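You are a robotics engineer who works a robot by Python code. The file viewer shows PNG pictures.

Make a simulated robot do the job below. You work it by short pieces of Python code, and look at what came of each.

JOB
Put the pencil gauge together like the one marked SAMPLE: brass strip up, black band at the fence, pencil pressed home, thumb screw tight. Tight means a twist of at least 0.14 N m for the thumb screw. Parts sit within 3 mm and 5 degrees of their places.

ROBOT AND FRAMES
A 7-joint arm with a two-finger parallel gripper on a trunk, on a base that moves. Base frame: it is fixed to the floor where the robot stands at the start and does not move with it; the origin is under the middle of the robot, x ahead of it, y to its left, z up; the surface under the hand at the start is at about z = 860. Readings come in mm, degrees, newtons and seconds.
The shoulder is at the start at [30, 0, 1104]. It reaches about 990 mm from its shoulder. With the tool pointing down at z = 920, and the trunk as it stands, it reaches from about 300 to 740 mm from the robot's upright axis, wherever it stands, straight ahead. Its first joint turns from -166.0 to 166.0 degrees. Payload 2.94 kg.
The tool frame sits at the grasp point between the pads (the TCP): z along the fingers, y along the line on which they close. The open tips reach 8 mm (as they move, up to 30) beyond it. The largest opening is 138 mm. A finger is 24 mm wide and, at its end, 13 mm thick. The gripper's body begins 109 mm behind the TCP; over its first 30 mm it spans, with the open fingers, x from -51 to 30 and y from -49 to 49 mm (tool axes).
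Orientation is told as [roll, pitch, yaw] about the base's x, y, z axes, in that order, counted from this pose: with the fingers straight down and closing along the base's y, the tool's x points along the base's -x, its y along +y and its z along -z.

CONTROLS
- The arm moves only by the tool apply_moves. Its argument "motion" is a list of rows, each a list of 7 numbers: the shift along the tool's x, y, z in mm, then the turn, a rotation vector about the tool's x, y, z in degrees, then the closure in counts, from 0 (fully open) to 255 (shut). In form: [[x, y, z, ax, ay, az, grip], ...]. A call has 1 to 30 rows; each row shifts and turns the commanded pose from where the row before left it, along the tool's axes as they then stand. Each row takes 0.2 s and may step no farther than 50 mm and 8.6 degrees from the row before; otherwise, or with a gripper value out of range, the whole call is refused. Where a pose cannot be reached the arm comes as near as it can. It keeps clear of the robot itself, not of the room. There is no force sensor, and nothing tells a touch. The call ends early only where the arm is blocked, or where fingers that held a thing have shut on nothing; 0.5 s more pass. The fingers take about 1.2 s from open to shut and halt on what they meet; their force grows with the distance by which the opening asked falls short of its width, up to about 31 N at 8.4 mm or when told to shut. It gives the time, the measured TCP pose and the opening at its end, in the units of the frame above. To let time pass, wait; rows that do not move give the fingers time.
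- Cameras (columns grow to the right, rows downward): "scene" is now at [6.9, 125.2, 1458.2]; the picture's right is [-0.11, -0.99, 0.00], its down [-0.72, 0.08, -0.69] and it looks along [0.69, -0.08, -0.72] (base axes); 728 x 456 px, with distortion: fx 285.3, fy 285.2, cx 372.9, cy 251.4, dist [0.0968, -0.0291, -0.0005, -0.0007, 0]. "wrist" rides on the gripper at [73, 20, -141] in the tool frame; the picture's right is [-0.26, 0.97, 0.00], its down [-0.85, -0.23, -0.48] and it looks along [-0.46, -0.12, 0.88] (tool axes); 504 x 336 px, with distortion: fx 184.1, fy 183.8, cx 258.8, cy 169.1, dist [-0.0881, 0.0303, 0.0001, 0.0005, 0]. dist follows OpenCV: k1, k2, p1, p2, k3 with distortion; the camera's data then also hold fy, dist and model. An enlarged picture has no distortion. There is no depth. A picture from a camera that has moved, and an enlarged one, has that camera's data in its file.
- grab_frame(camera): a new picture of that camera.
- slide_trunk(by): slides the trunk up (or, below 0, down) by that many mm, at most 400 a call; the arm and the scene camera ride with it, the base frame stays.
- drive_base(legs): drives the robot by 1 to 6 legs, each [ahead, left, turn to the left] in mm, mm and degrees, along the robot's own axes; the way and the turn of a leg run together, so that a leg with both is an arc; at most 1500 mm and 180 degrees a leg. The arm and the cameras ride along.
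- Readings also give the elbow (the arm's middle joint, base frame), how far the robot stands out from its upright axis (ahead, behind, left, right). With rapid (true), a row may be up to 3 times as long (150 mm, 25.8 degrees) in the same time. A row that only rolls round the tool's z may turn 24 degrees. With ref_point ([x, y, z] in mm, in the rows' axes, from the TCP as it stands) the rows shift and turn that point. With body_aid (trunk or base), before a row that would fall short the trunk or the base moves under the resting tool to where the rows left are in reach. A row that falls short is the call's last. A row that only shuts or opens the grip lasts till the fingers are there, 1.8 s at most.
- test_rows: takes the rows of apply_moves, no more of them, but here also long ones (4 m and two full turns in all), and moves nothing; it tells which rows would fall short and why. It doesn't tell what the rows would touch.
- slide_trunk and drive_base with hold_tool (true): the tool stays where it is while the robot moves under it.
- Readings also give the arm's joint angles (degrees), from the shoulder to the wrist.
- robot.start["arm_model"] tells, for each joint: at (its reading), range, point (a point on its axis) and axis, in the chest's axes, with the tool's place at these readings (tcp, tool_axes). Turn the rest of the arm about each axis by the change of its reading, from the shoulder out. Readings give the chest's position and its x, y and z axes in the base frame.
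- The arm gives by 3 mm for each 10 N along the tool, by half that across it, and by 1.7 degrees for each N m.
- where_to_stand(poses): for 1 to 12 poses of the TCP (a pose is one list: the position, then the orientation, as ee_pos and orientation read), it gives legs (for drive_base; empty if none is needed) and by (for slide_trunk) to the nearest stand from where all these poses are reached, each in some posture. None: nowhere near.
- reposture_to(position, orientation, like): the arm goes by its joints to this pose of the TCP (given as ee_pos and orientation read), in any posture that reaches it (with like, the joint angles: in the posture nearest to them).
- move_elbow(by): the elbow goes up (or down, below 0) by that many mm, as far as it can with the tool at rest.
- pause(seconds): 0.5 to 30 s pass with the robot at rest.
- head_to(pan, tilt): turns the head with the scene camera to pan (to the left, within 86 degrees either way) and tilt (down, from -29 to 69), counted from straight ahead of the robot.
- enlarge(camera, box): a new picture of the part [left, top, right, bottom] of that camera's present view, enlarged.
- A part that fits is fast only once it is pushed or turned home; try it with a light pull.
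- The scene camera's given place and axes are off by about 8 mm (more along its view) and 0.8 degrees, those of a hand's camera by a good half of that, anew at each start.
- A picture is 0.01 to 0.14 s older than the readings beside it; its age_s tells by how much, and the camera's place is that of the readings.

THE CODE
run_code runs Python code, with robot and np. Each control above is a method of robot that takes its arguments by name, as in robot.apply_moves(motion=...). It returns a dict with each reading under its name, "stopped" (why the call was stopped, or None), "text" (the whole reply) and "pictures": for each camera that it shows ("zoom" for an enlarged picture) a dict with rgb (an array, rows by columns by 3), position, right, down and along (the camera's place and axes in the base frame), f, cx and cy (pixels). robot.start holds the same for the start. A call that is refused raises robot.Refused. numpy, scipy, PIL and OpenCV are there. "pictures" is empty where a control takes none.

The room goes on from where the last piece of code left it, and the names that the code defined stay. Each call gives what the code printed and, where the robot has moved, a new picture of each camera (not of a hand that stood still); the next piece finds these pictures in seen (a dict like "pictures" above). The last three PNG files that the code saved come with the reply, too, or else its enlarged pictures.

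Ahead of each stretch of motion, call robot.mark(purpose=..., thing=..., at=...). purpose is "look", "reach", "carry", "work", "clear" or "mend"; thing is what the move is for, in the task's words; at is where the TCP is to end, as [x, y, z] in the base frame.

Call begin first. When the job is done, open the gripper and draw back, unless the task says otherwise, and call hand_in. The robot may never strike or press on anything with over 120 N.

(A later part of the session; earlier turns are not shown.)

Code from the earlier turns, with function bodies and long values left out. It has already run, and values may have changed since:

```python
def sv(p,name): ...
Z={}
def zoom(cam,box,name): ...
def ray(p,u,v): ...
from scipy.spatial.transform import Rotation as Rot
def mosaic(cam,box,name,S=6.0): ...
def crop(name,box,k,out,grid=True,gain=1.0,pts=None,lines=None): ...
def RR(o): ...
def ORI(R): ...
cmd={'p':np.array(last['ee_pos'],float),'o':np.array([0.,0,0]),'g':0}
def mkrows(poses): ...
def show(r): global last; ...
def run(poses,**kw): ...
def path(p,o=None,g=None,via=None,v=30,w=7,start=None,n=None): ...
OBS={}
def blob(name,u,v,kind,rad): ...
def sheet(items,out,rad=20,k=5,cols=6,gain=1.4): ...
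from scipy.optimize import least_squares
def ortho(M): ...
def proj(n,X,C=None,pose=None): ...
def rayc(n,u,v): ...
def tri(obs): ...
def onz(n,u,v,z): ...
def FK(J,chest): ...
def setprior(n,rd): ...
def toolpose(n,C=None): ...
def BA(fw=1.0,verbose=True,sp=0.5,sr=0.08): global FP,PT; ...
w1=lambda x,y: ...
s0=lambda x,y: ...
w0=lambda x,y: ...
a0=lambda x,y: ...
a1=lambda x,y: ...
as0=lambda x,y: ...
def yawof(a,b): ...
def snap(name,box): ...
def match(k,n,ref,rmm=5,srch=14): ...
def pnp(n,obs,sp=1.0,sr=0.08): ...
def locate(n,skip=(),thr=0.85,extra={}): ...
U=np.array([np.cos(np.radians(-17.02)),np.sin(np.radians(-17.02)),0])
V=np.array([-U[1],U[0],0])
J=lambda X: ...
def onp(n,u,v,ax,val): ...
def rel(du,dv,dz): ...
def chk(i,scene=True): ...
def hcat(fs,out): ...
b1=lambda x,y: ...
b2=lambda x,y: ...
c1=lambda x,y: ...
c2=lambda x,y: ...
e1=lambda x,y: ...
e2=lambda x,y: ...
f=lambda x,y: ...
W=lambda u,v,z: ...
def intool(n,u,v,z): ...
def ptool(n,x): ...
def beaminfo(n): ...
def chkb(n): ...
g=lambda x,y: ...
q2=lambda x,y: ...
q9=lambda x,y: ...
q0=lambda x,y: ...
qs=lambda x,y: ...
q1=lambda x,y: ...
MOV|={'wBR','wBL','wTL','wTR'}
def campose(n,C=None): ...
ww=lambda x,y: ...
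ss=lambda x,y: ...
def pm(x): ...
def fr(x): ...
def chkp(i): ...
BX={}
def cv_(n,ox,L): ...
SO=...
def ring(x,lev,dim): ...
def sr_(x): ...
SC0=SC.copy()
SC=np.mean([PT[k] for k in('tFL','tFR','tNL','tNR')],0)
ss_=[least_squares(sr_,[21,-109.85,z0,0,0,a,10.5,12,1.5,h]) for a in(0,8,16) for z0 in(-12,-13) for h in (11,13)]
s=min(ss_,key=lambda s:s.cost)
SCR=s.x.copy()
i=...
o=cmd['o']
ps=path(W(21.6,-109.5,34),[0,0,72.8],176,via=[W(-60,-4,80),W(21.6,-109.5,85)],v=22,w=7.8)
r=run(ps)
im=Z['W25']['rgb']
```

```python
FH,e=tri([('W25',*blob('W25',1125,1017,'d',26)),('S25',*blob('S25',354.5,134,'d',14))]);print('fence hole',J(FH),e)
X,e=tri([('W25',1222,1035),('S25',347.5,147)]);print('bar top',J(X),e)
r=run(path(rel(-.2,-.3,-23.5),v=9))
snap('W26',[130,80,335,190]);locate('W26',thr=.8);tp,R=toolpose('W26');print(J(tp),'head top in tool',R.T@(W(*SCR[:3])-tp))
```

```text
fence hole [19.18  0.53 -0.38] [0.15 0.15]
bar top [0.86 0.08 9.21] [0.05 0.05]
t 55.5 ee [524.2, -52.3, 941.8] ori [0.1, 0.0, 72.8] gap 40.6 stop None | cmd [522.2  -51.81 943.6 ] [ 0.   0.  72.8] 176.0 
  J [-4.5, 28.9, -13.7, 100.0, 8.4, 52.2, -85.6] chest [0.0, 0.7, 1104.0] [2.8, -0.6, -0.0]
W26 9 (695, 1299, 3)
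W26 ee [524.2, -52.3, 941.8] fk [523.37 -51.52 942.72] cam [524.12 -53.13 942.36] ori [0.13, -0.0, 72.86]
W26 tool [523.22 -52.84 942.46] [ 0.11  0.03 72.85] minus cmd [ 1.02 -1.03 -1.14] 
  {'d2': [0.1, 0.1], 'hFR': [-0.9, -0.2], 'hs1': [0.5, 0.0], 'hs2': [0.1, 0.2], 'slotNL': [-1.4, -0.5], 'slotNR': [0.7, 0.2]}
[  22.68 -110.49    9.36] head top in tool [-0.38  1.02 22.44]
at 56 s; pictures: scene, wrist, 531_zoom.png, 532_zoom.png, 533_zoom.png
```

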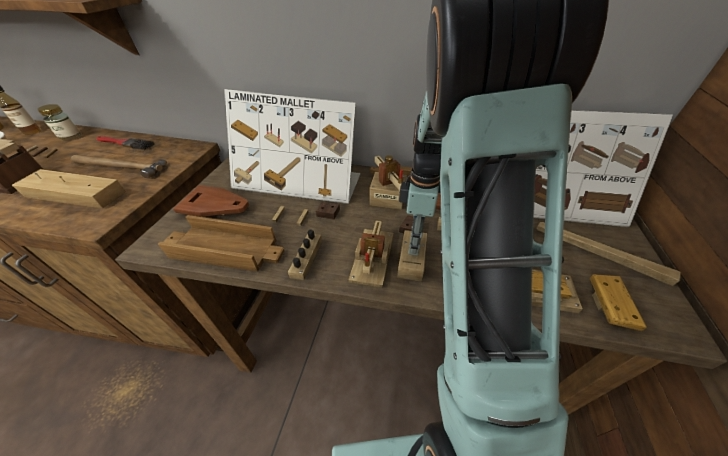

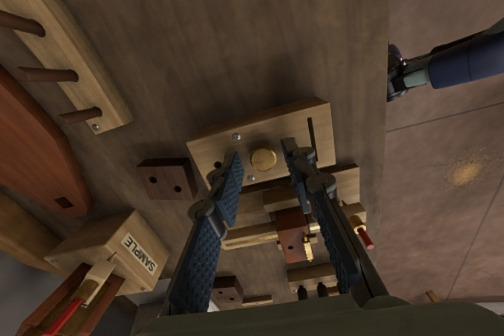

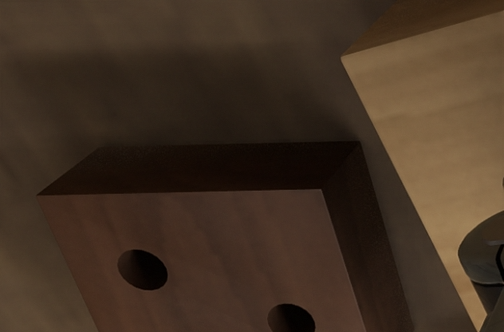

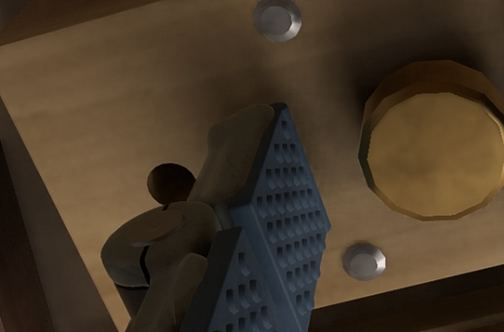

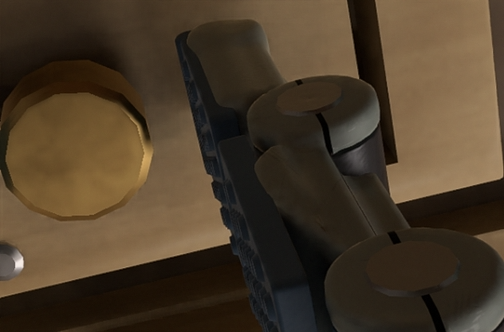

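```python
o=cmd['o'];r=run([(rel(-.6,.2,-.7),o,190),(rel(-.6,.2,-.7),o,255)])
assert 20<r['finger_gap']<27
robot.mark(purpose='carry',thing='thumb screw',at=W(19.1,.5,70).tolist())
ps=[(rel(0,0,d),[0,0,72.8+a],255) for d,a in ((4,0),(12,2),(22,6),(33,12))]
ps+=path(W(19.1,.5,72),[0,0,150],via=[W(21,-110,95),W(19.1,-20,100)],v=22,w=8,start=ps[-1])
print([J(p).round(0).tolist() for p,_,_ in ps],robot.test_rows(motion=mkrows(ps))['text'])
r=run(ps)
snap('W27',[150,50,400,250]);locate('W27',thr=.8);tp,R=toolpose('W27');print(J(tp))
mosaic('scene',[315,200,435,275],'S27')
SCW=np.array([[-.2,0,21.8],[-.2,0,63.6]])
im=Z['W27']['rgb'];crop('W27',[0,0,im.shape[1],im.shape[0]],0.7,'a.png',gain=1.3,pts=proj('W27',[X for k,X in PT.items() if k not in MOV]))
c=ptool('W27',[0,0,30]);l,t=int(c[0]-130),int(c[1]-170);crop('W27',[l,t,l+260,t+300],3.5,'b.png',gain=1.3,pts=np.r_[ptool('W27',SCW),proj('W27',[FH])])
c=proj('S27',tp+R@SCW[0]);ls,ts=int(c[0]-70),int(c[1]-50);crop('S27',[ls,ts,ls+140,ts+180],5,'c.png',gain=1.4,pts=np.r_[proj('S27',tp+SCW@R.T),proj('S27',[FH])]);print(l,t,ls,ts)
```

```text
t 56.5 ee [521.9, -52.7, 942.7] ori [0.1, 0.0, 72.8] gap 24.8 stop None | cmd [521.68 -51.44 942.9 ] [ 0.   0.  72.8] 255 
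  J [-4.5, 28.8, -13.7, 100.3, 8.4, 52.1, -85.6] chest [0.1, 0.7, 1104.0] [2.8, -0.6, -0.0]
[[21.0, -110.0, 14.0], [21.0, -110.0, 22.0], [21.0, -110.0, 32.0], [21.0, -110.0, 43.0], [21.0, -109.0, 50.0], [21.0, -106.0, 60.0], [21.0, -99.0, 70.0], [20.0, -87.0, 79.0], [20.0, -72.0, 85.0], [20.0, -56.0, 88.0], [20.0, -40.0, 89.0], [19.0, -25.0, 87.0], [19.0, -13.0, 82.0], [19.0, -4.0, 77.0], [19.0, 0.0, 72.0]] every row is in reach
t 60.0 ee [551.7, 52.8, 1005.4] ori [0.1, -0.1, 149.8] gap 24.8 stop None | cmd [ 552.28   54.33 1005.1 ] [  0.   0. 150.] 255.0 
  J [-2.6, 28.1, 4.5, 88.8, -2.4, 63.3, -142.1] chest [0.0, 0.6, 1104.0] [2.8, -0.6, -0.0]
W27 20 (1274, 1613, 3)
W27 ee [551.7, 52.8, 1005.4] fk [ 553.84   54.32 1006.12] cam [ 553.02   54.27 1006.68] ori [0.07, -0.08, 149.79]
W27 tool [ 553.69   53.19 1005.59] [  0.1   -0.1  149.86] minus cmd [ 1.41 -1.14  0.49] 
  {'hs1': [-0.4, -0.1], 'hs2': [-0.0, -0.4], 'js1': [-0.1, -0.1], 'js2': [0.5, 0.3], 'slotFL': [-0.4, 0.2], 'slotNL': [0.1, 0.2], 'slotNR': [0.3, -0.2]}
[20.78 -0.18 72.49]
S27 1 (453, 730, 3)
592 516 287 78
at 60 s; pictures: scene, wrist, a.png, b.png, c.png
```

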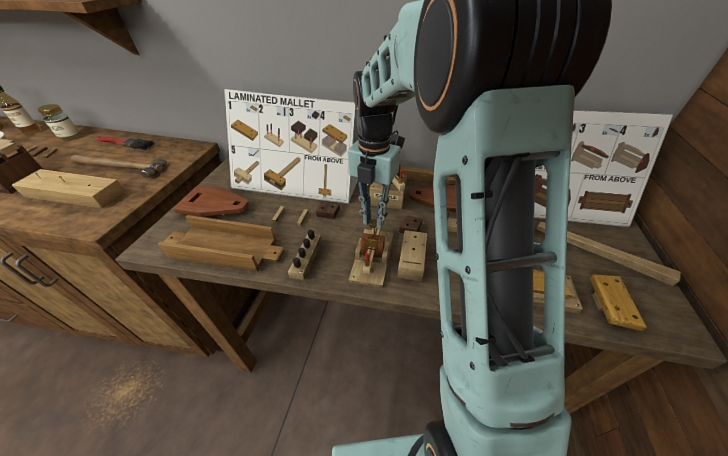

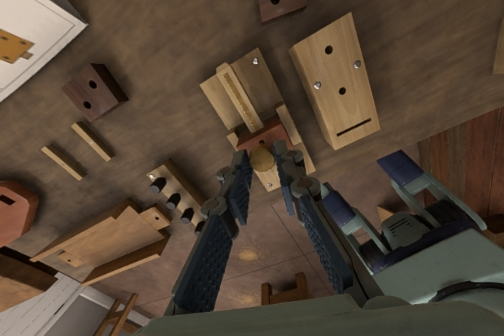

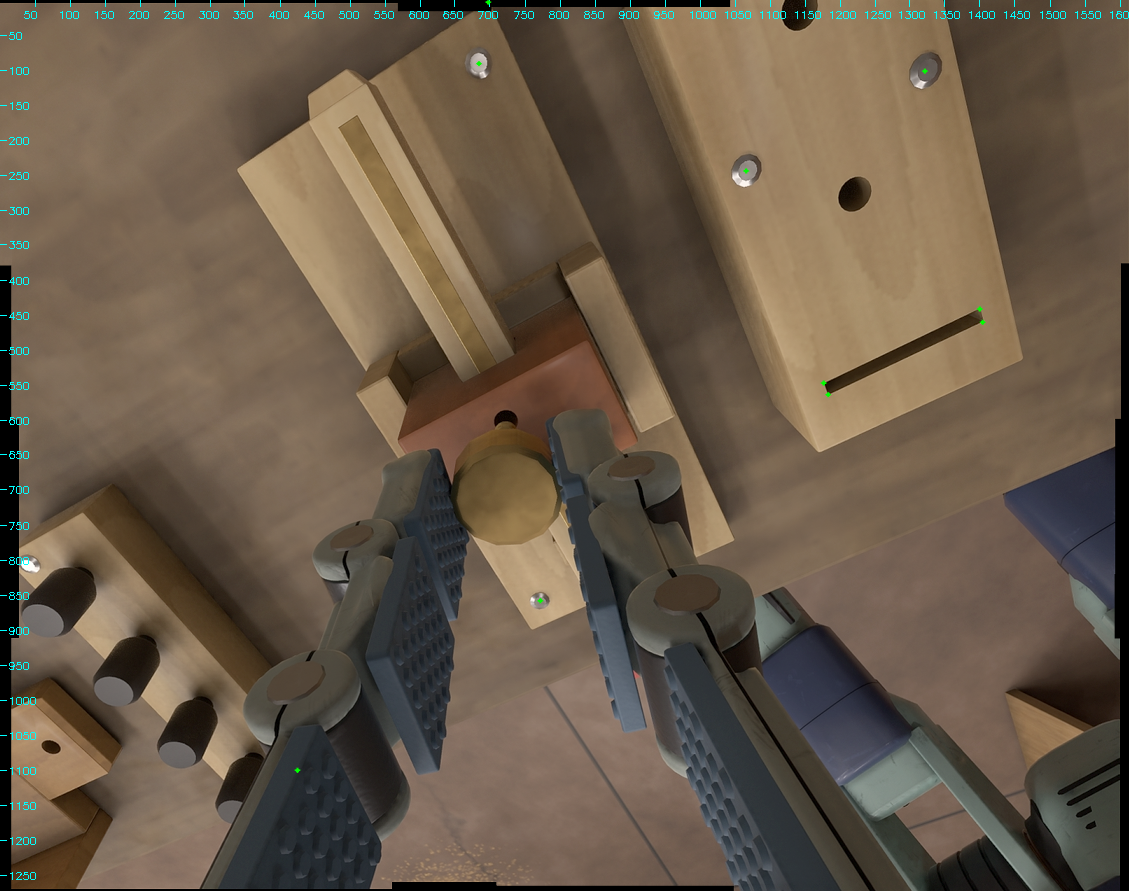

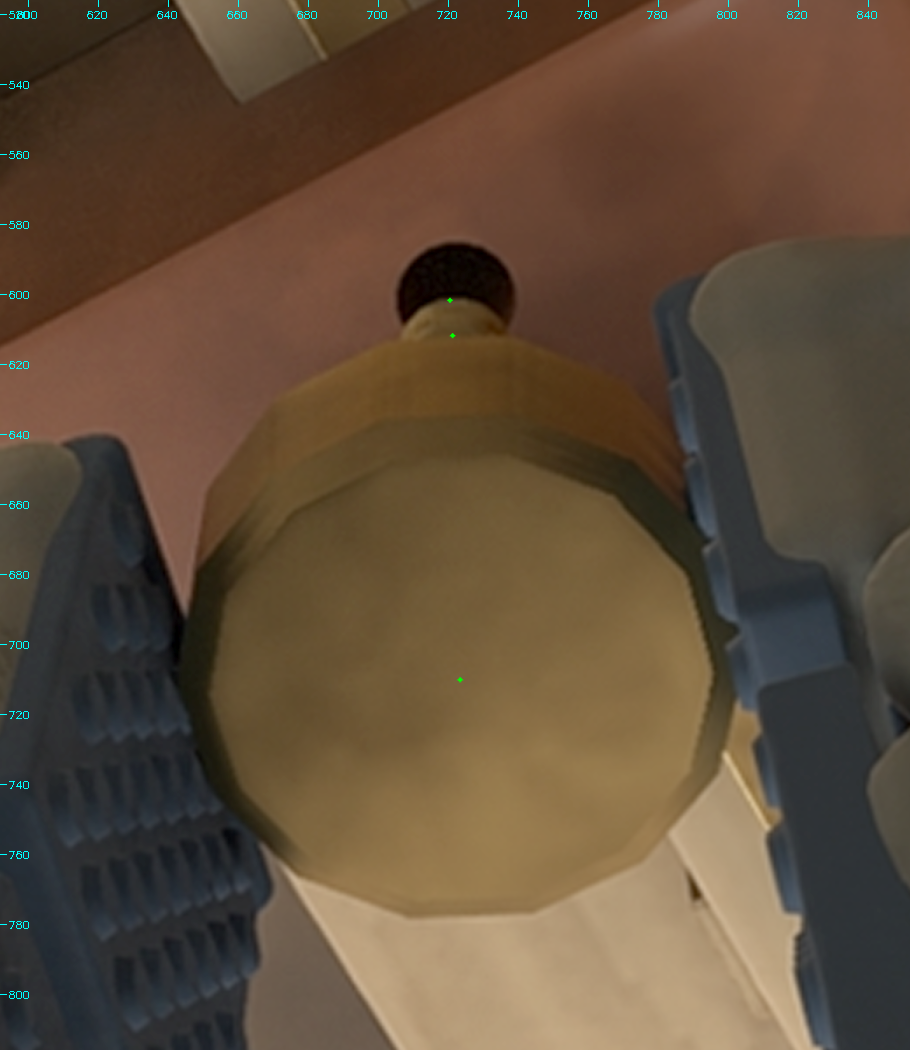

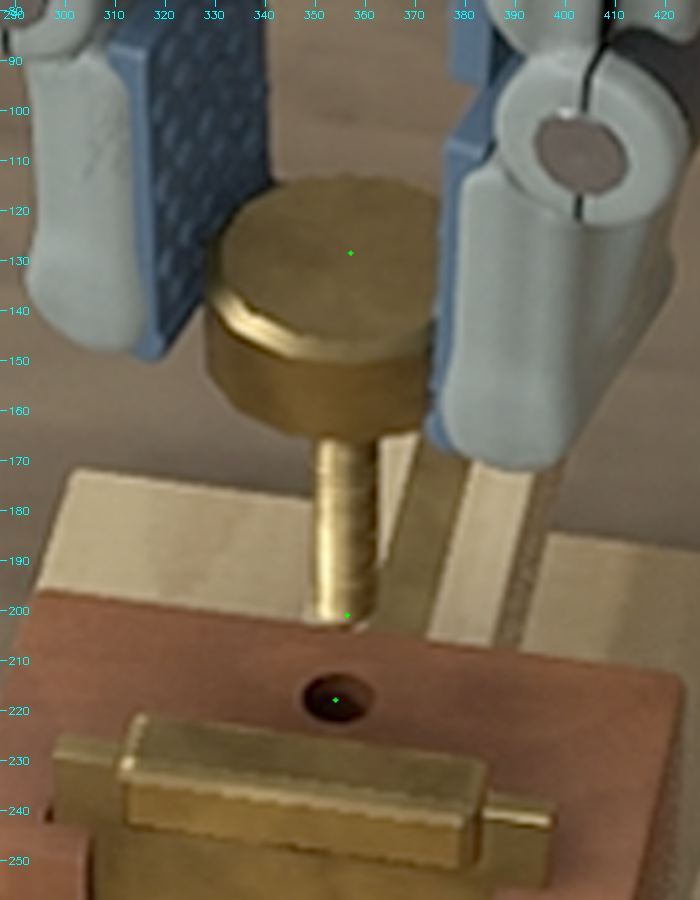

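```python
FH,e=tri([('W27',722.3,600.3),('S27',354.6,217.6)]);print('hole',J(FH),e)
T,e=tri([('W27',722.4,613),('S27',356,199.9)]);print('tip',J(T),e,R.T@(T-tp))
H,e=tri([('W27',592+462/3.5,516+680/3.5),('S27',287+347/5,78+258/5)]);print('head',J(H),e,R.T@(H-tp))
SCW=np.array([R.T@(H-tp),R.T@(T-tp)])
d=J(FH)-J(T);print(d)
def chks(i,k=1):
    n,sn='W%d'%i,'S%d'%i
    snap(n,[185,35,385,215]);locate(n,thr=.8);tp,R=toolpose(n);print('tool',J(tp),'cmd',J(cmd['p']),'\n rel hole',np.array([J(tp+R@x)-J(FH) for x in SCW]))
    c=ptool(n,[0,0,30]);l,t=int(c[0]-170),int(c[1]-220);crop(n,[l,t,l+340,t+360],2.5,'c1.png',gain=1.3,pts=np.r_[ptool(n,SCW),proj(n,[FH,FH+8.5*U+30*V,FH+8.5*U-30*V])])
    mosaic('scene',[315,200,435,275],sn);crop(sn,[275,90,435,270],5,'c2.png',gain=1.4,pts=np.r_[proj(sn,tp+SCW@R.T),proj(sn,[FH,FH+8.5*U+30*V,FH+8.5*U-30*V])])
    hcat(['c1.png','c2.png'],'a.png')
r=run(path(rel(d[0]-.5,d[1],d[2]+3),v=3));chks(28)
```

```text
hole [19.28  0.17 -0.26] [0.11 0.11]
tip [20.34 -0.24  9.57] [0.17 0.17] [-0.3   0.05 62.92]
head [20.27 -0.04 50.27] [0.1 0.1] [-0.49 -0.06 22.22]
[-1.06  0.41 -9.83]
t 61.1 ee [550.7, 55.3, 998.8] ori [0.1, -0.1, 149.7] gap 24.8 stop None | cmd [550.91  55.19 998.27] [  0.   0. 150.] 255.0 
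  J [-2.7, 28.1, 4.5, 90.1, -2.5, 62.1, -141.9] chest [0.0, 0.7, 1104.0] [2.8, -0.6, -0.0]
W28 12 (1144, 1302, 3)
W28 ee [550.7, 55.3, 998.8] fk [550.33  54.9  998.73] cam [549.44  55.   997.94] ori [0.13, -0.07, 149.71]
W28 tool [550.78  53.94 998.74] [  0.13  -0.15 149.75] minus cmd [-0.13 -1.25  0.46] 
  {'hs1': [-0.3, -0.1], 'hs2': [0.2, -0.5], 'jFR': [0.5, 1.0], 'js1': [-0.7, 0.4], 'js2': [0.1, -0.1], 'slotFL': [-0.3, 0.4], 'slotFR': [-0.4, -0.2], 'slotNL': [0.2, 0.1], 'slotNR': [0.3, -0.4]}
tool [17.78 -0.32 65.64] cmd [17.54  0.91 65.17] 
 rel hole [[-2.03 -0.36 43.67]
 [-1.99 -0.58  2.97]]
S28 1 (453, 730, 3)
at 61 s; pictures: scene, wrist, a.png
```

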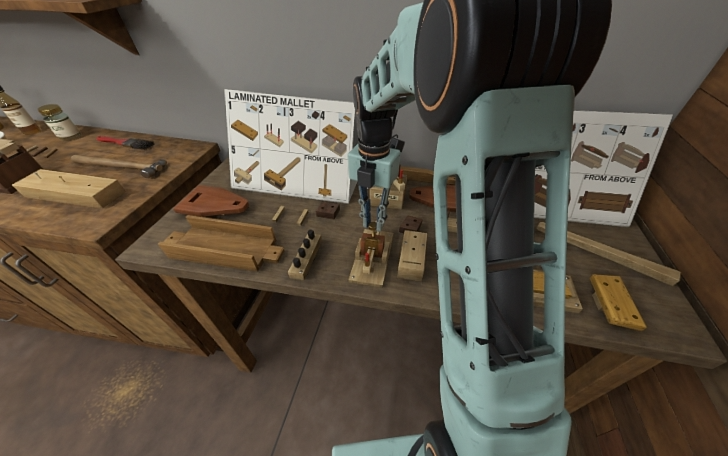

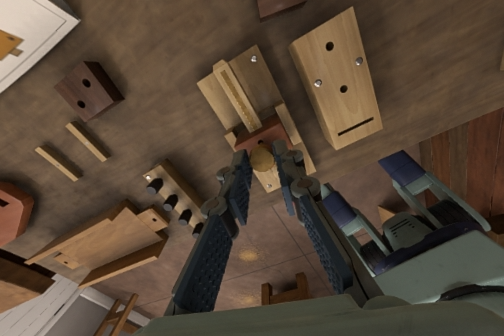

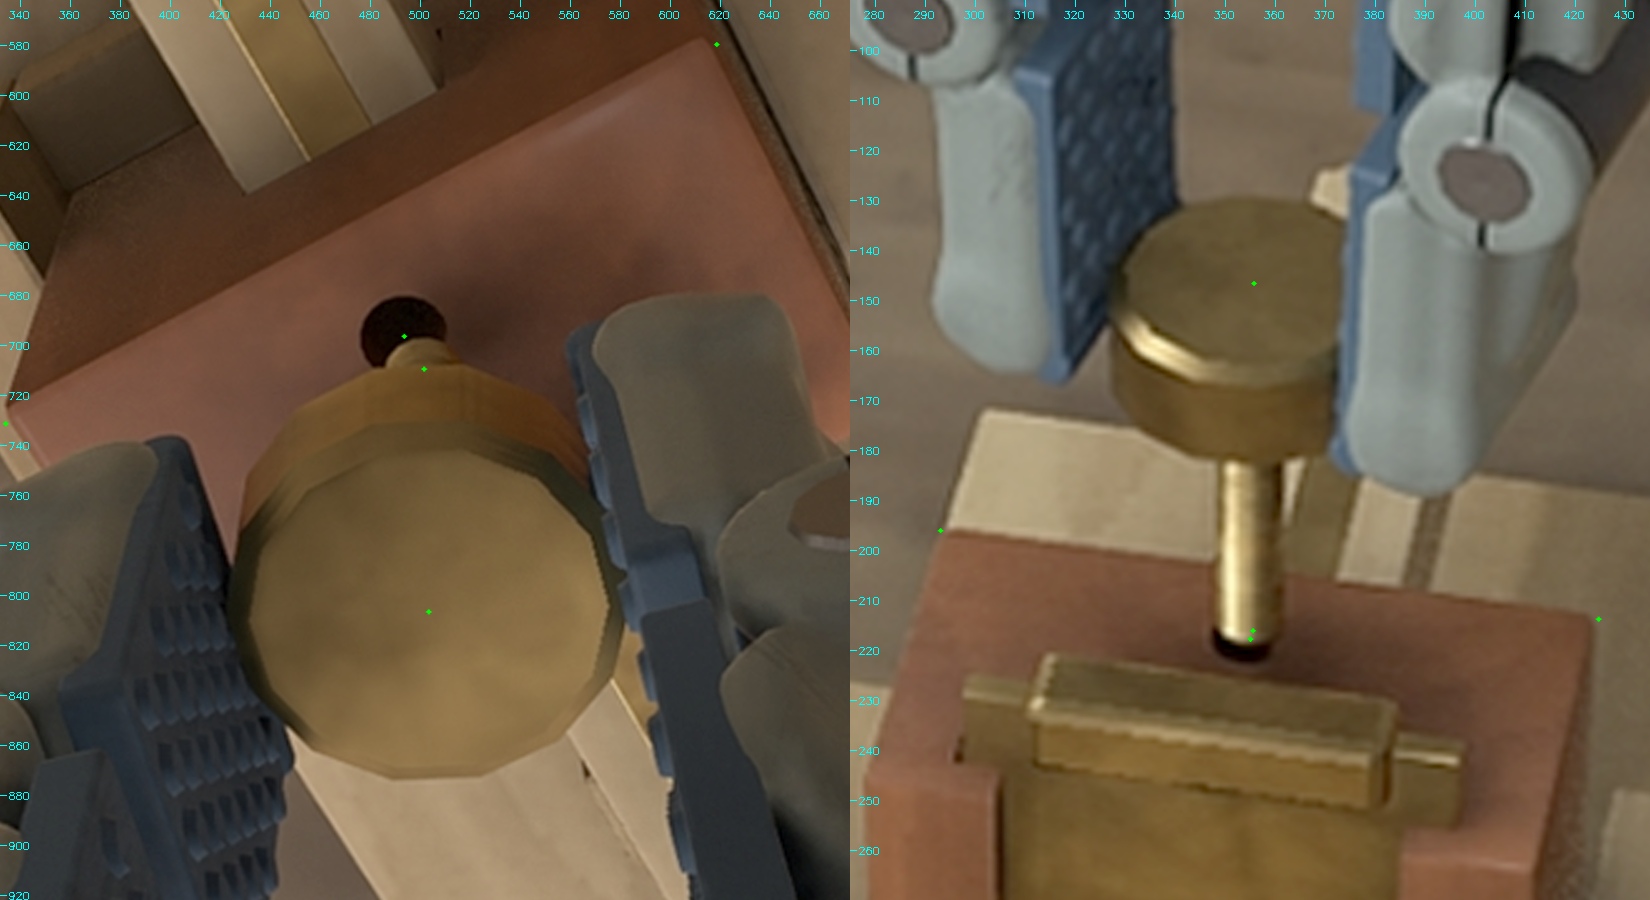

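```python
r=run(path(rel(1.6,.5,-2.0),n=2));chks(29)
```

```text
t 61.7 ee [551.8, 53.6, 995.2] ori [0.1, -0.1, 149.7] gap 24.8 stop None | cmd [552.59  55.2  996.27] [  0.   0. 150.] 255.0 
  J [-2.6, 28.6, 4.5, 89.8, -2.5, 61.9, -142.0] chest [0.1, 0.7, 1104.0] [2.8, -0.6, -0.0]
W29 12 (1144, 1302, 3)
W29 ee [551.8, 53.6, 995.2] fk [552.66  54.26 995.85] cam [551.7   53.2  995.36] ori [0.14, -0.09, 149.72]
W29 tool [551.82  52.92 995.71] [  0.14  -0.17 149.75] minus cmd [-0.77 -2.28 -0.57] 
  {'hs1': [-0.2, -0.0], 'hs2': [0.2, -0.6], 'jFR': [0.5, 1.0], 'js1': [-0.6, 0.4], 'js2': [0.1, -0.1], 'slotFL': [-0.3, 0.3], 'slotFR': [-0.4, -0.2], 'slotNL': [0.2, 0.1], 'slotNR': [0.3, -0.5]}
tool [19.07 -0.99 62.61] cmd [19.14  1.41 63.17] 
 rel hole [[-0.75 -1.03 40.64]
 [-0.73 -1.25 -0.06]]
S29 1 (453, 730, 3)
at 62 s; pictures: scene, wrist, a.png
```

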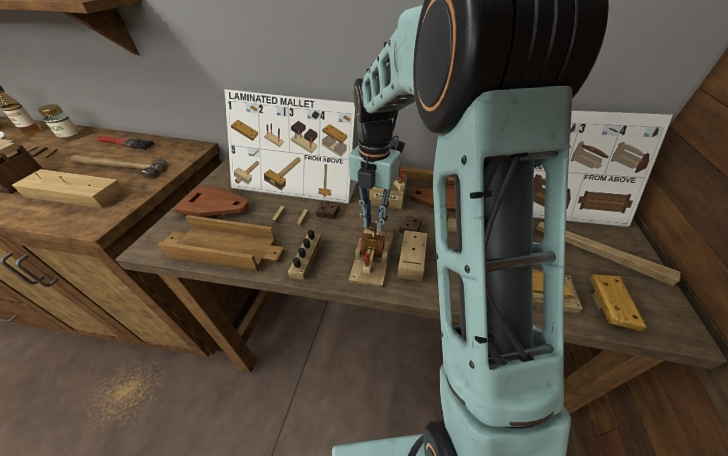

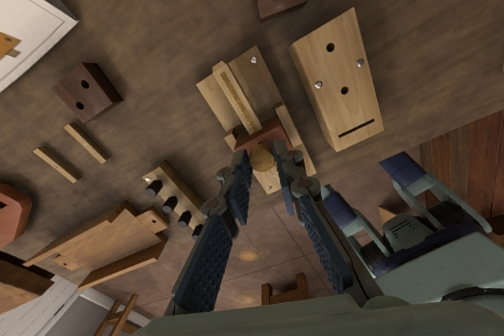

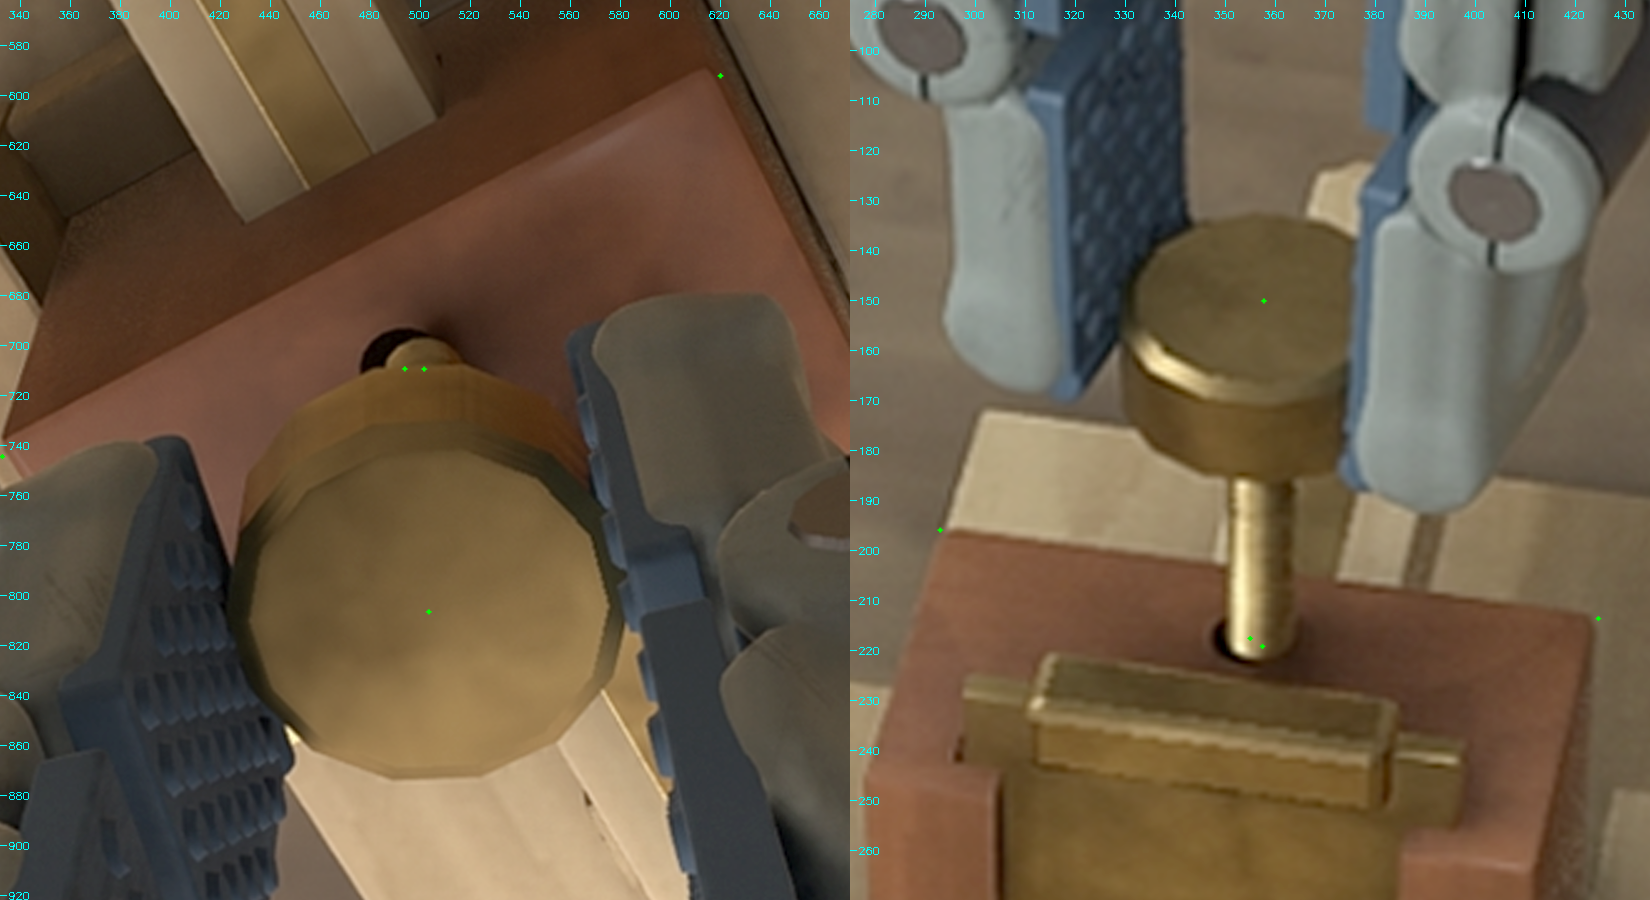

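```python
r=run(path(rel(.6,1.1,0),n=1));chks(30)
```

```text
t 62.4 ee [554.0, 55.0, 995.3] ori [0.1, -0.1, 149.7] gap 24.8 stop None | cmd [553.48  56.07 996.27] [  0.   0. 150.] 255.0 
  J [-4.1, 28.7, 2.6, 89.7, -1.5, 61.8, -142.7] chest [0.0, 0.9, 1104.0] [2.8, -0.6, -0.0]
W30 12 (1144, 1302, 3)
W30 ee [554.0, 55.0, 995.3] fk [553.27  55.47 995.12] cam [552.14  54.96 996.1 ] ori [0.12, -0.11, 149.73]
W30 tool [553.44  53.43 994.87] [  0.11  -0.17 149.79] minus cmd [-0.05 -2.65 -1.4 ] 
  {'hs1': [-0.3, 0.1], 'hs2': [0.2, -0.6], 'jFR': [0.4, 1.2], 'js1': [-0.6, 0.2], 'js2': [0.1, -0.1], 'slotFL': [-0.3, 0.2], 'slotFR': [-0.3, -0.1], 'slotNL': [0.2, 0.0], 'slotNR': [0.2, -0.5]}
tool [20.47 -0.03 61.77] cmd [19.74  2.51 63.17] 
 rel hole [[ 0.64 -0.06 39.8 ]
 [ 0.67 -0.27 -0.9 ]]
S30 1 (453, 730, 3)
at 62 s; pictures: scene, wrist, a.png
```

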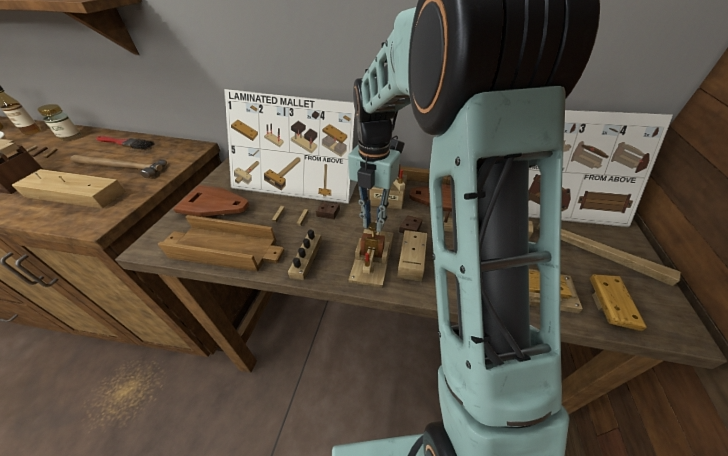

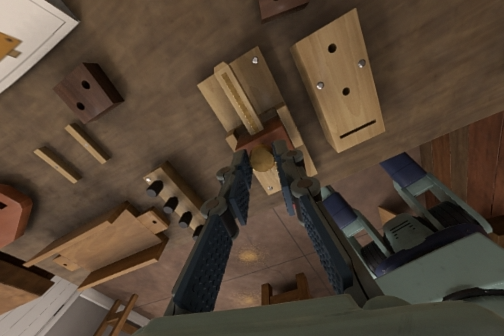

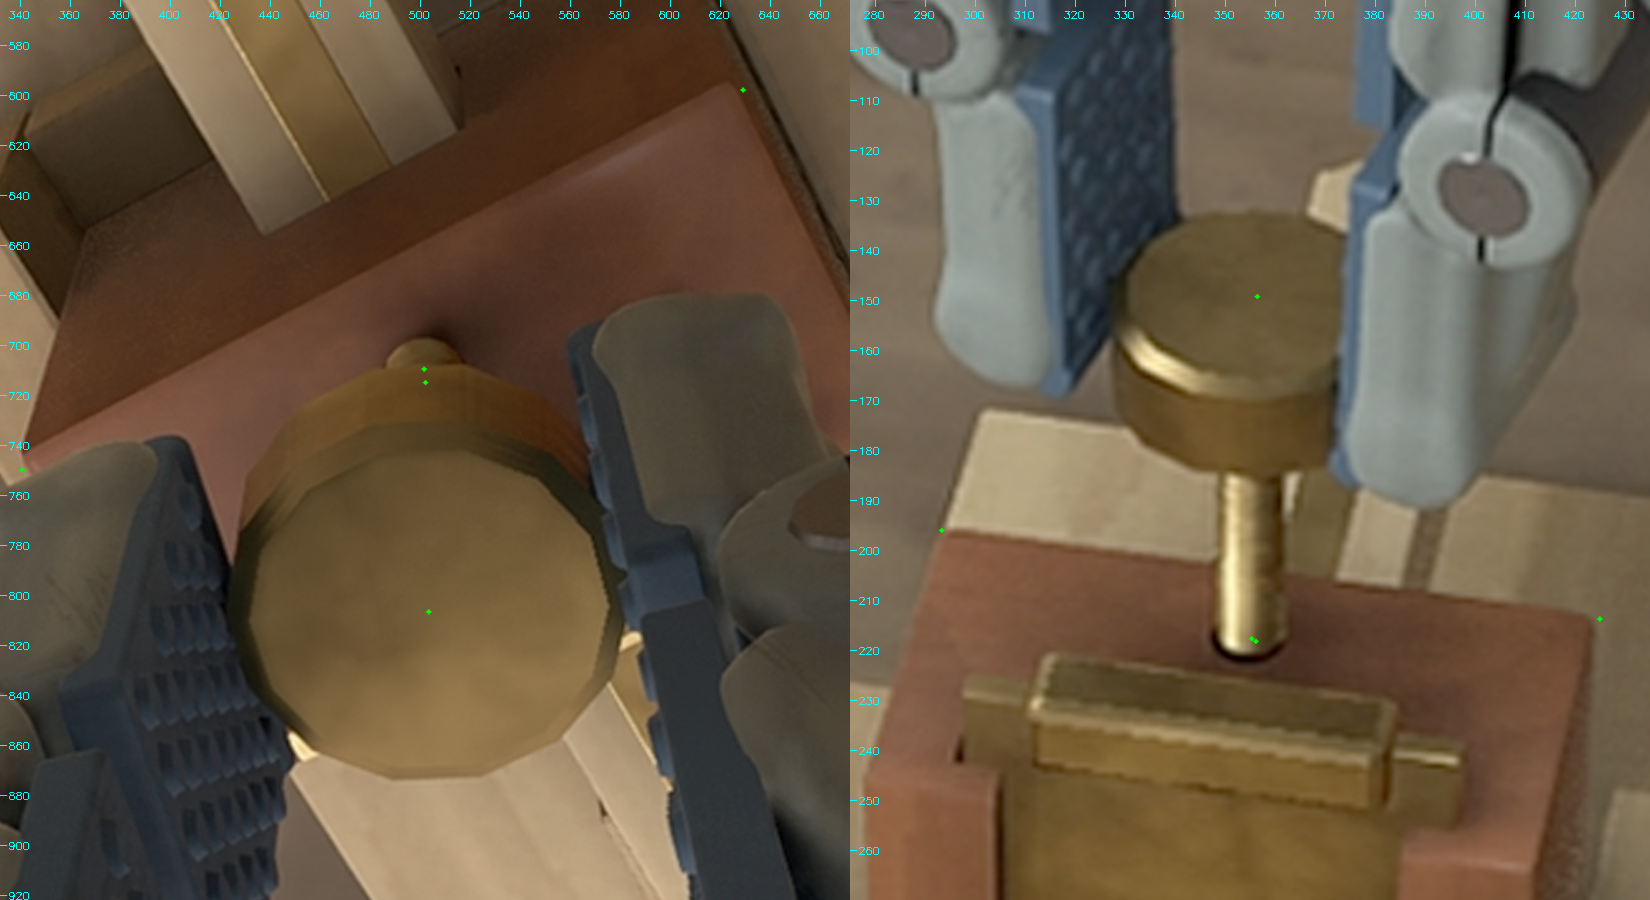

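```python
robot.mark(purpose='carry',thing='thumb screw',at=W(19.7,.2,50).tolist())
o=cmd['o'];r=run([(rel(-.3,.1,-d),o,255) for d in (.7,2,3.5)]);chks(31)
```

```text
t 63.1 ee [552.8, 55.4, 994.5] ori [0.2, -0.1, 149.6] gap 24.8 stop None | cmd [553.23  56.26 992.77] [  0.   0. 150.] 255 
  J [-4.2, 28.7, 2.7, 89.9, -1.6, 61.5, -142.5] chest [-0.1, 0.7, 1104.0] [2.8, -0.6, -0.0]
W31 12 (1144, 1302, 3)
W31 ee [552.8, 55.4, 994.5] fk [553.03  56.71 994.  ] cam [553.08  53.9  992.76] ori [0.18, -0.01, 149.74]
W31 tool [552.75  54.45 993.39] [  0.15  -0.11 149.75] minus cmd [-0.48 -1.8   0.62] 
  {'hs1': [-0.2, 0.0], 'hs2': [0.1, -0.6], 'jFR': [0.7, 1.2], 'js1': [-0.7, 0.6], 'js2': [0.2, -0.2], 'slotFL': [-0.4, 0.2], 'slotFR': [-0.4, -0.3], 'slotNL': [0.2, 0.2], 'slotNR': [0.2, -0.4]}
tool [19.51  0.75 60.29] cmd [19.44  2.61 59.67] 
 rel hole [[-0.29  0.7  38.32]
 [-0.23  0.46 -2.38]]
S31 1 (453, 730, 3)
at 63 s; pictures: scene, wrist, a.png
```

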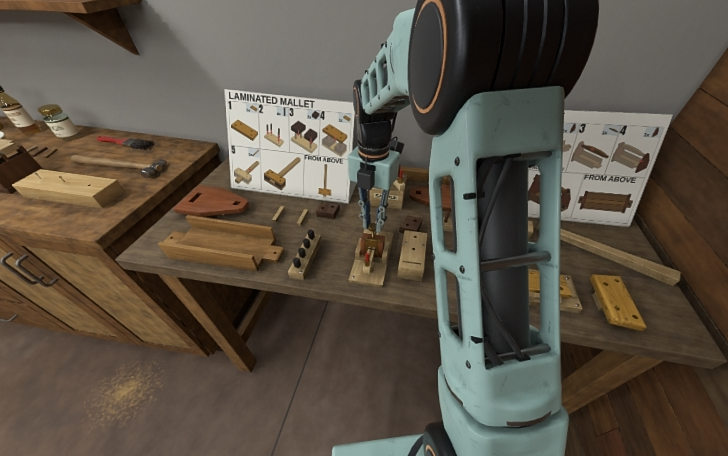

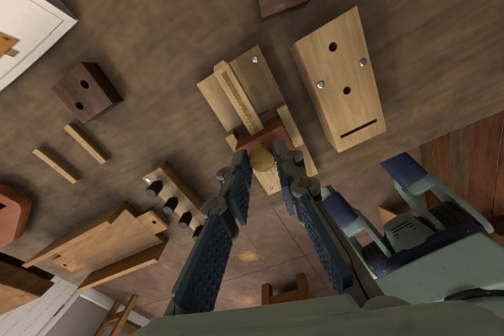

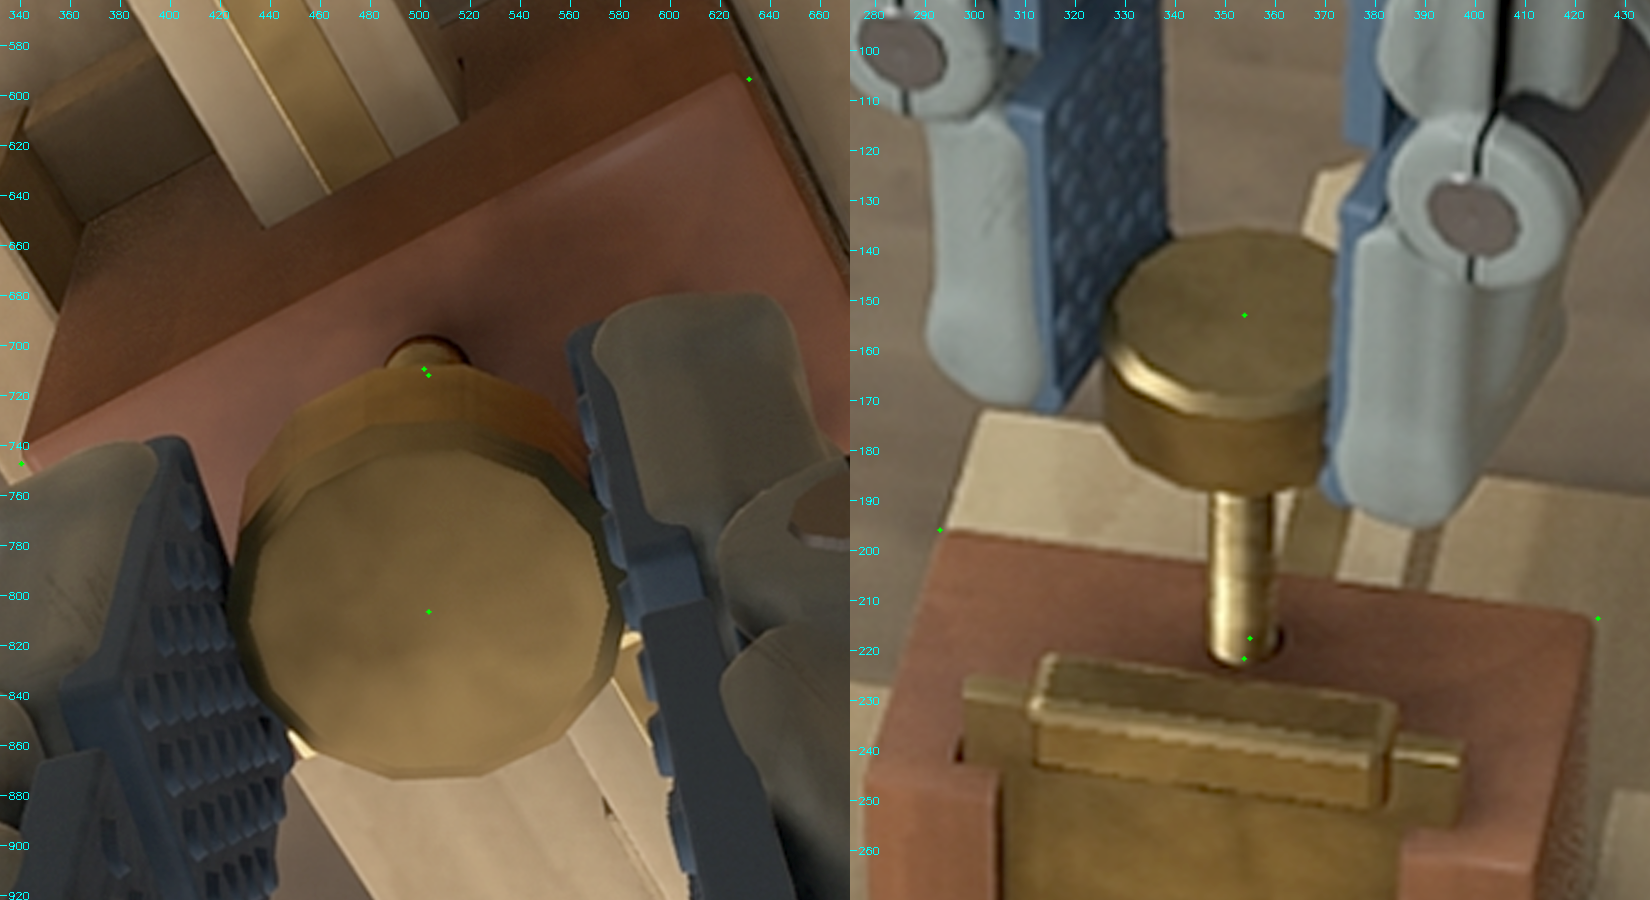

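```python
i=32
for dz,dv in ((6,-.4),(5,0),(4,0)):
    r=run(path(rel(0,dv,-dz),v=3));chks(i);err=J(toolpose('W%d'%i)[0])[2]-J(cmd['p'])[2];print('z error',err);i+=1
    if err>1.3: break
```

```text
t 64.1 ee [552.8, 55.9, 986.3] ori [0.0, 0.0, 149.9] gap 24.8 stop None | cmd [553.11  55.87 986.77] [  0.   0. 150.] 255.0 
  J [-4.1, 29.1, 2.7, 90.5, -1.6, 60.5, -142.5] chest [0.0, 0.7, 1104.0] [2.8, -0.6, -0.0]
W32 12 (1144, 1302, 3)
W32 ee [552.8, 55.9, 986.3] fk [552.85  55.93 986.95] cam [551.95  54.72 987.01] ori [0.07, -0.03, 149.77]
W32 tool [552.32  54.73 986.51] [  0.06  -0.09 149.77] minus cmd [-0.79 -1.14 -0.26] 
  {'hs1': [-0.3, 0.0], 'hs2': [0.3, -0.7], 'jFR': [0.6, 1.0], 'js1': [-0.8, 0.3], 'js2': [0.2, -0.2], 'slotFL': [-0.3, 0.3], 'slotFR': [-0.3, -0.3], 'slotNL': [0.3, 0.2], 'slotNR': [-0.0, -0.4]}
tool [19.02  0.89 53.41] cmd [19.44  2.21 53.67] 
 rel hole [[-0.77  0.87 31.44]
 [-0.68  0.69 -9.26]]
S32 1 (453, 730, 3)
z error -0.2633601212907024
t 65.0 ee [552.2, 56.7, 981.3] ori [0.3, -0.1, 149.7] gap 24.8 stop None | cmd [553.11  55.87 981.77] [  0.   0. 150.] 255.0 
  J [-4.3, 29.5, 2.7, 90.7, -1.8, 60.0, -142.2] chest [0.1, 0.6, 1104.0] [2.8, -0.6, -0.0]
W33 12 (1144, 1302, 3)
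W33 ee [552.2, 56.7, 981.3] fk [552.93  56.94 982.16] cam [552.58  55.43 981.73] ori [0.26, -0.01, 149.73]
W33 tool [552.49  55.5  981.4 ] [  0.22  -0.1  149.74] minus cmd [-0.61 -0.38 -0.38] 
  {'hs1': [-0.3, 0.1], 'hs2': [0.3, -0.7], 'jFR': [0.6, 1.0], 'js1': [-0.7, 0.6], 'js2': [0.2, -0.2], 'slotFL': [-0.2, 0.3], 'slotFR': [-0.3, -0.2], 'slotNL': [0.4, 0.2], 'slotNR': [-0.1, -0.6]}
tool [18.96  1.68 48.3 ] cmd [19.44  2.21 48.67] 
 rel hole [[ -0.84   1.6   26.33]
 [ -0.78   1.31 -14.37]]
S33 1 (453, 730, 3)
z error -0.3773778121160376
t 65.6 ee [553.0, 54.7, 980.5] ori [0.1, -0.1, 149.8] gap 24.8 stop None | cmd [553.11  55.87 977.77] [  0.   0. 150.] 255.0 
  J [-4.0, 29.6, 2.8, 90.8, -1.6, 59.7, -142.5] chest [-0.3, 0.5, 1104.1] [2.8, -0.6, -0.0]
W34 12 (1144, 1302, 3)
W34 ee [553.0, 54.7, 980.5] fk [553.1   55.91 980.8 ] cam [553.7   55.66 979.65] ori [0.06, -0.06, 149.77]
W34 tool [552.19  54.71 980.49] [  0.07  -0.12 149.78] minus cmd [-0.91 -1.16  2.72] 
  {'hs1': [-0.5, 0.1], 'hs2': [0.4, -0.7], 'jFR': [0.6, 1.0], 'js1': [-0.7, 0.2], 'js2': [0.2, -0.2], 'slotFL': [-0.2, 0.4], 'slotFR': [-0.1, -0.2], 'slotNL': [0.4, 0.2], 'slotNR': [-0.1, -0.5]}
tool [18.91  0.83 47.39] cmd [19.44  2.21 44.67] 
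 rel hole [[ -0.89   0.82  25.42]
 [ -0.82   0.63 -15.28]]
S34 1 (453, 730, 3)
z error 2.7157419036575448
at 66 s; pictures: scene, wrist, a.png
```

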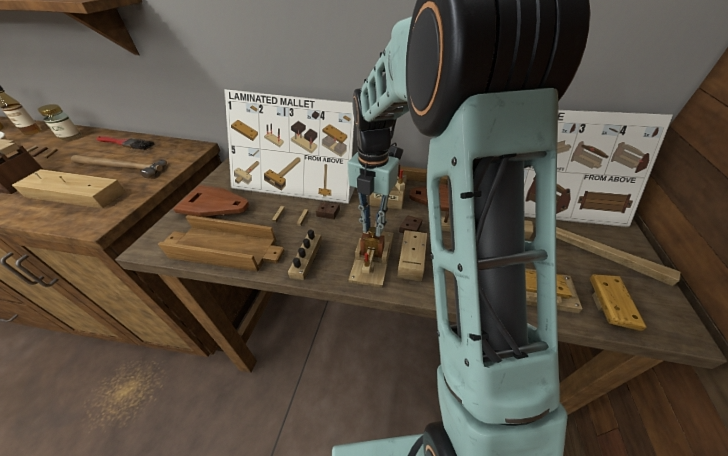

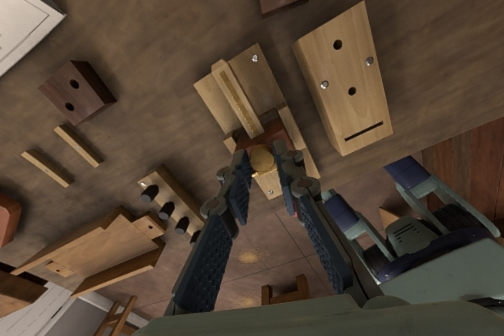

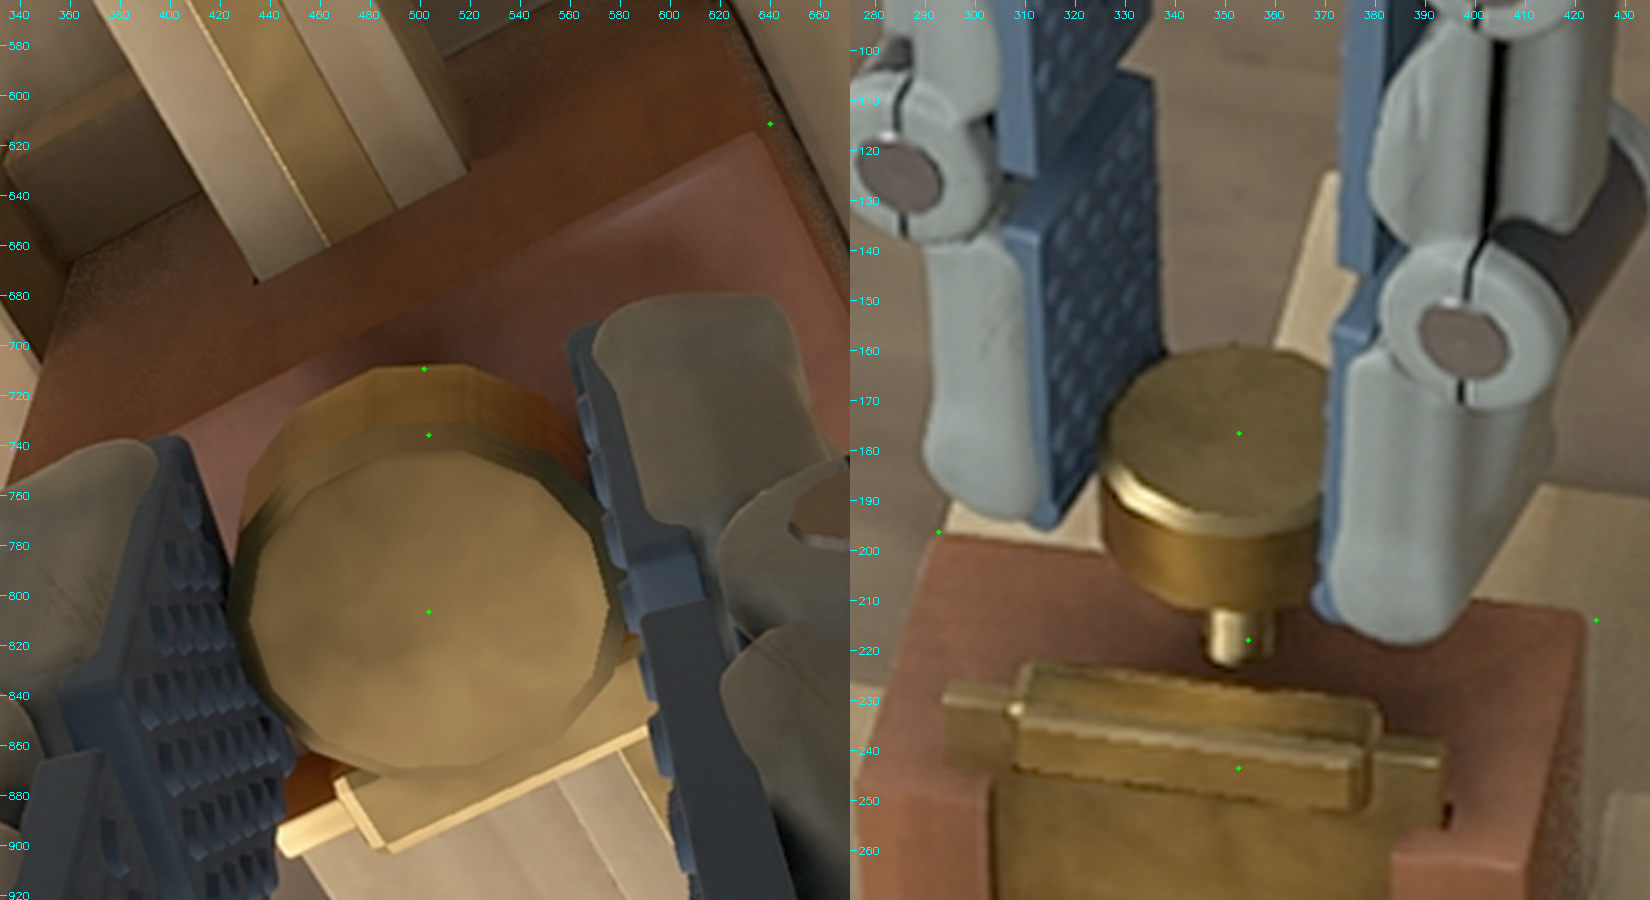

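```python
def turn(deg,g,step=22):
    n=int(np.ceil(abs(deg)/step))+1;wts=np.ones(n);wts[0]=wts[-1]=.5;a=deg*wts/wts.sum()
    r=robot.apply_moves(motion=[[0,0,0,0,0,float(x),g] for x in a]);cmd['o']=cmd['o']-np.array([0,0,deg]);cmd['g']=g;show(r)
    if r['stopped']: print(r['text'])
    return r
robot.mark(purpose='work',thing='thumb screw',at=W(19.3,.3,45).tolist())
r=turn(308,255)
def chks(i,box=[150,35,385,215]):
    n,sn='W%d'%i,'S%d'%i
    snap(n,box);locate(n,thr=.78);tp,R=toolpose(n);print('tool',J(tp),'cmd',J(cmd['p']),'\n rel hole',np.array([J(tp+R@x)-J(FH) for x in SCW]))
    c=ptool(n,[0,0,30]);l,t=int(c[0]-170),int(c[1]-220);crop(n,[l,t,l+340,t+360],2.5,'c1.png',gain=1.3,pts=np.r_[ptool(n,SCW[:1]),proj(n,[FH+8.5*U+30*V,FH+8.5*U-30*V])])
    mosaic('scene',[315,215,435,290],sn);crop(sn,[240,50,460,370],3,'c2.png',gain=1.4,pts=np.r_[proj(sn,tp+SCW[:1]@R.T),proj(sn,[FH+8.5*U+30*V,FH+8.5*U-30*V])])
    hcat(['c1.png','c2.png'],'a.png')
chks(35)
```

```text
t 69.0 ee [553.2, 56.5, 978.9] ori [-0.2, 0.2, -158.2] gap 24.8 stop None | cmd [553.11  55.87 977.77] [   0.    0. -158.] 255 
  J [-46.4, 45.2, -62.6, 91.0, 42.3, 70.3, 133.8] chest [-0.3, 0.7, 1104.0] [2.8, -0.6, -0.0]
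W35 16 (1144, 1528, 3)
W35 ee [553.2, 56.5, 978.9] fk [553.04  56.16 979.79] cam [552.54  55.48 979.68] ori [-0.23, 0.15, -158.17]
W35 tool [553.66  55.06 977.93] [  -0.26    0.13 -157.9 ] minus cmd [ 0.55 -0.82  0.15] 
  {'hs1': [6.9, -0.3], 'jFR': [-0.3, 0.3], 'js2': [-0.3, -0.0]}
tool [20.2   1.59 44.83] cmd [19.44  2.21 44.67] 
 rel hole [[  0.47   1.27  22.86]
 [  0.65   1.5  -17.84]]
S35 1 (453, 730, 3)
at 69 s; pictures: scene, wrist, a.png
```

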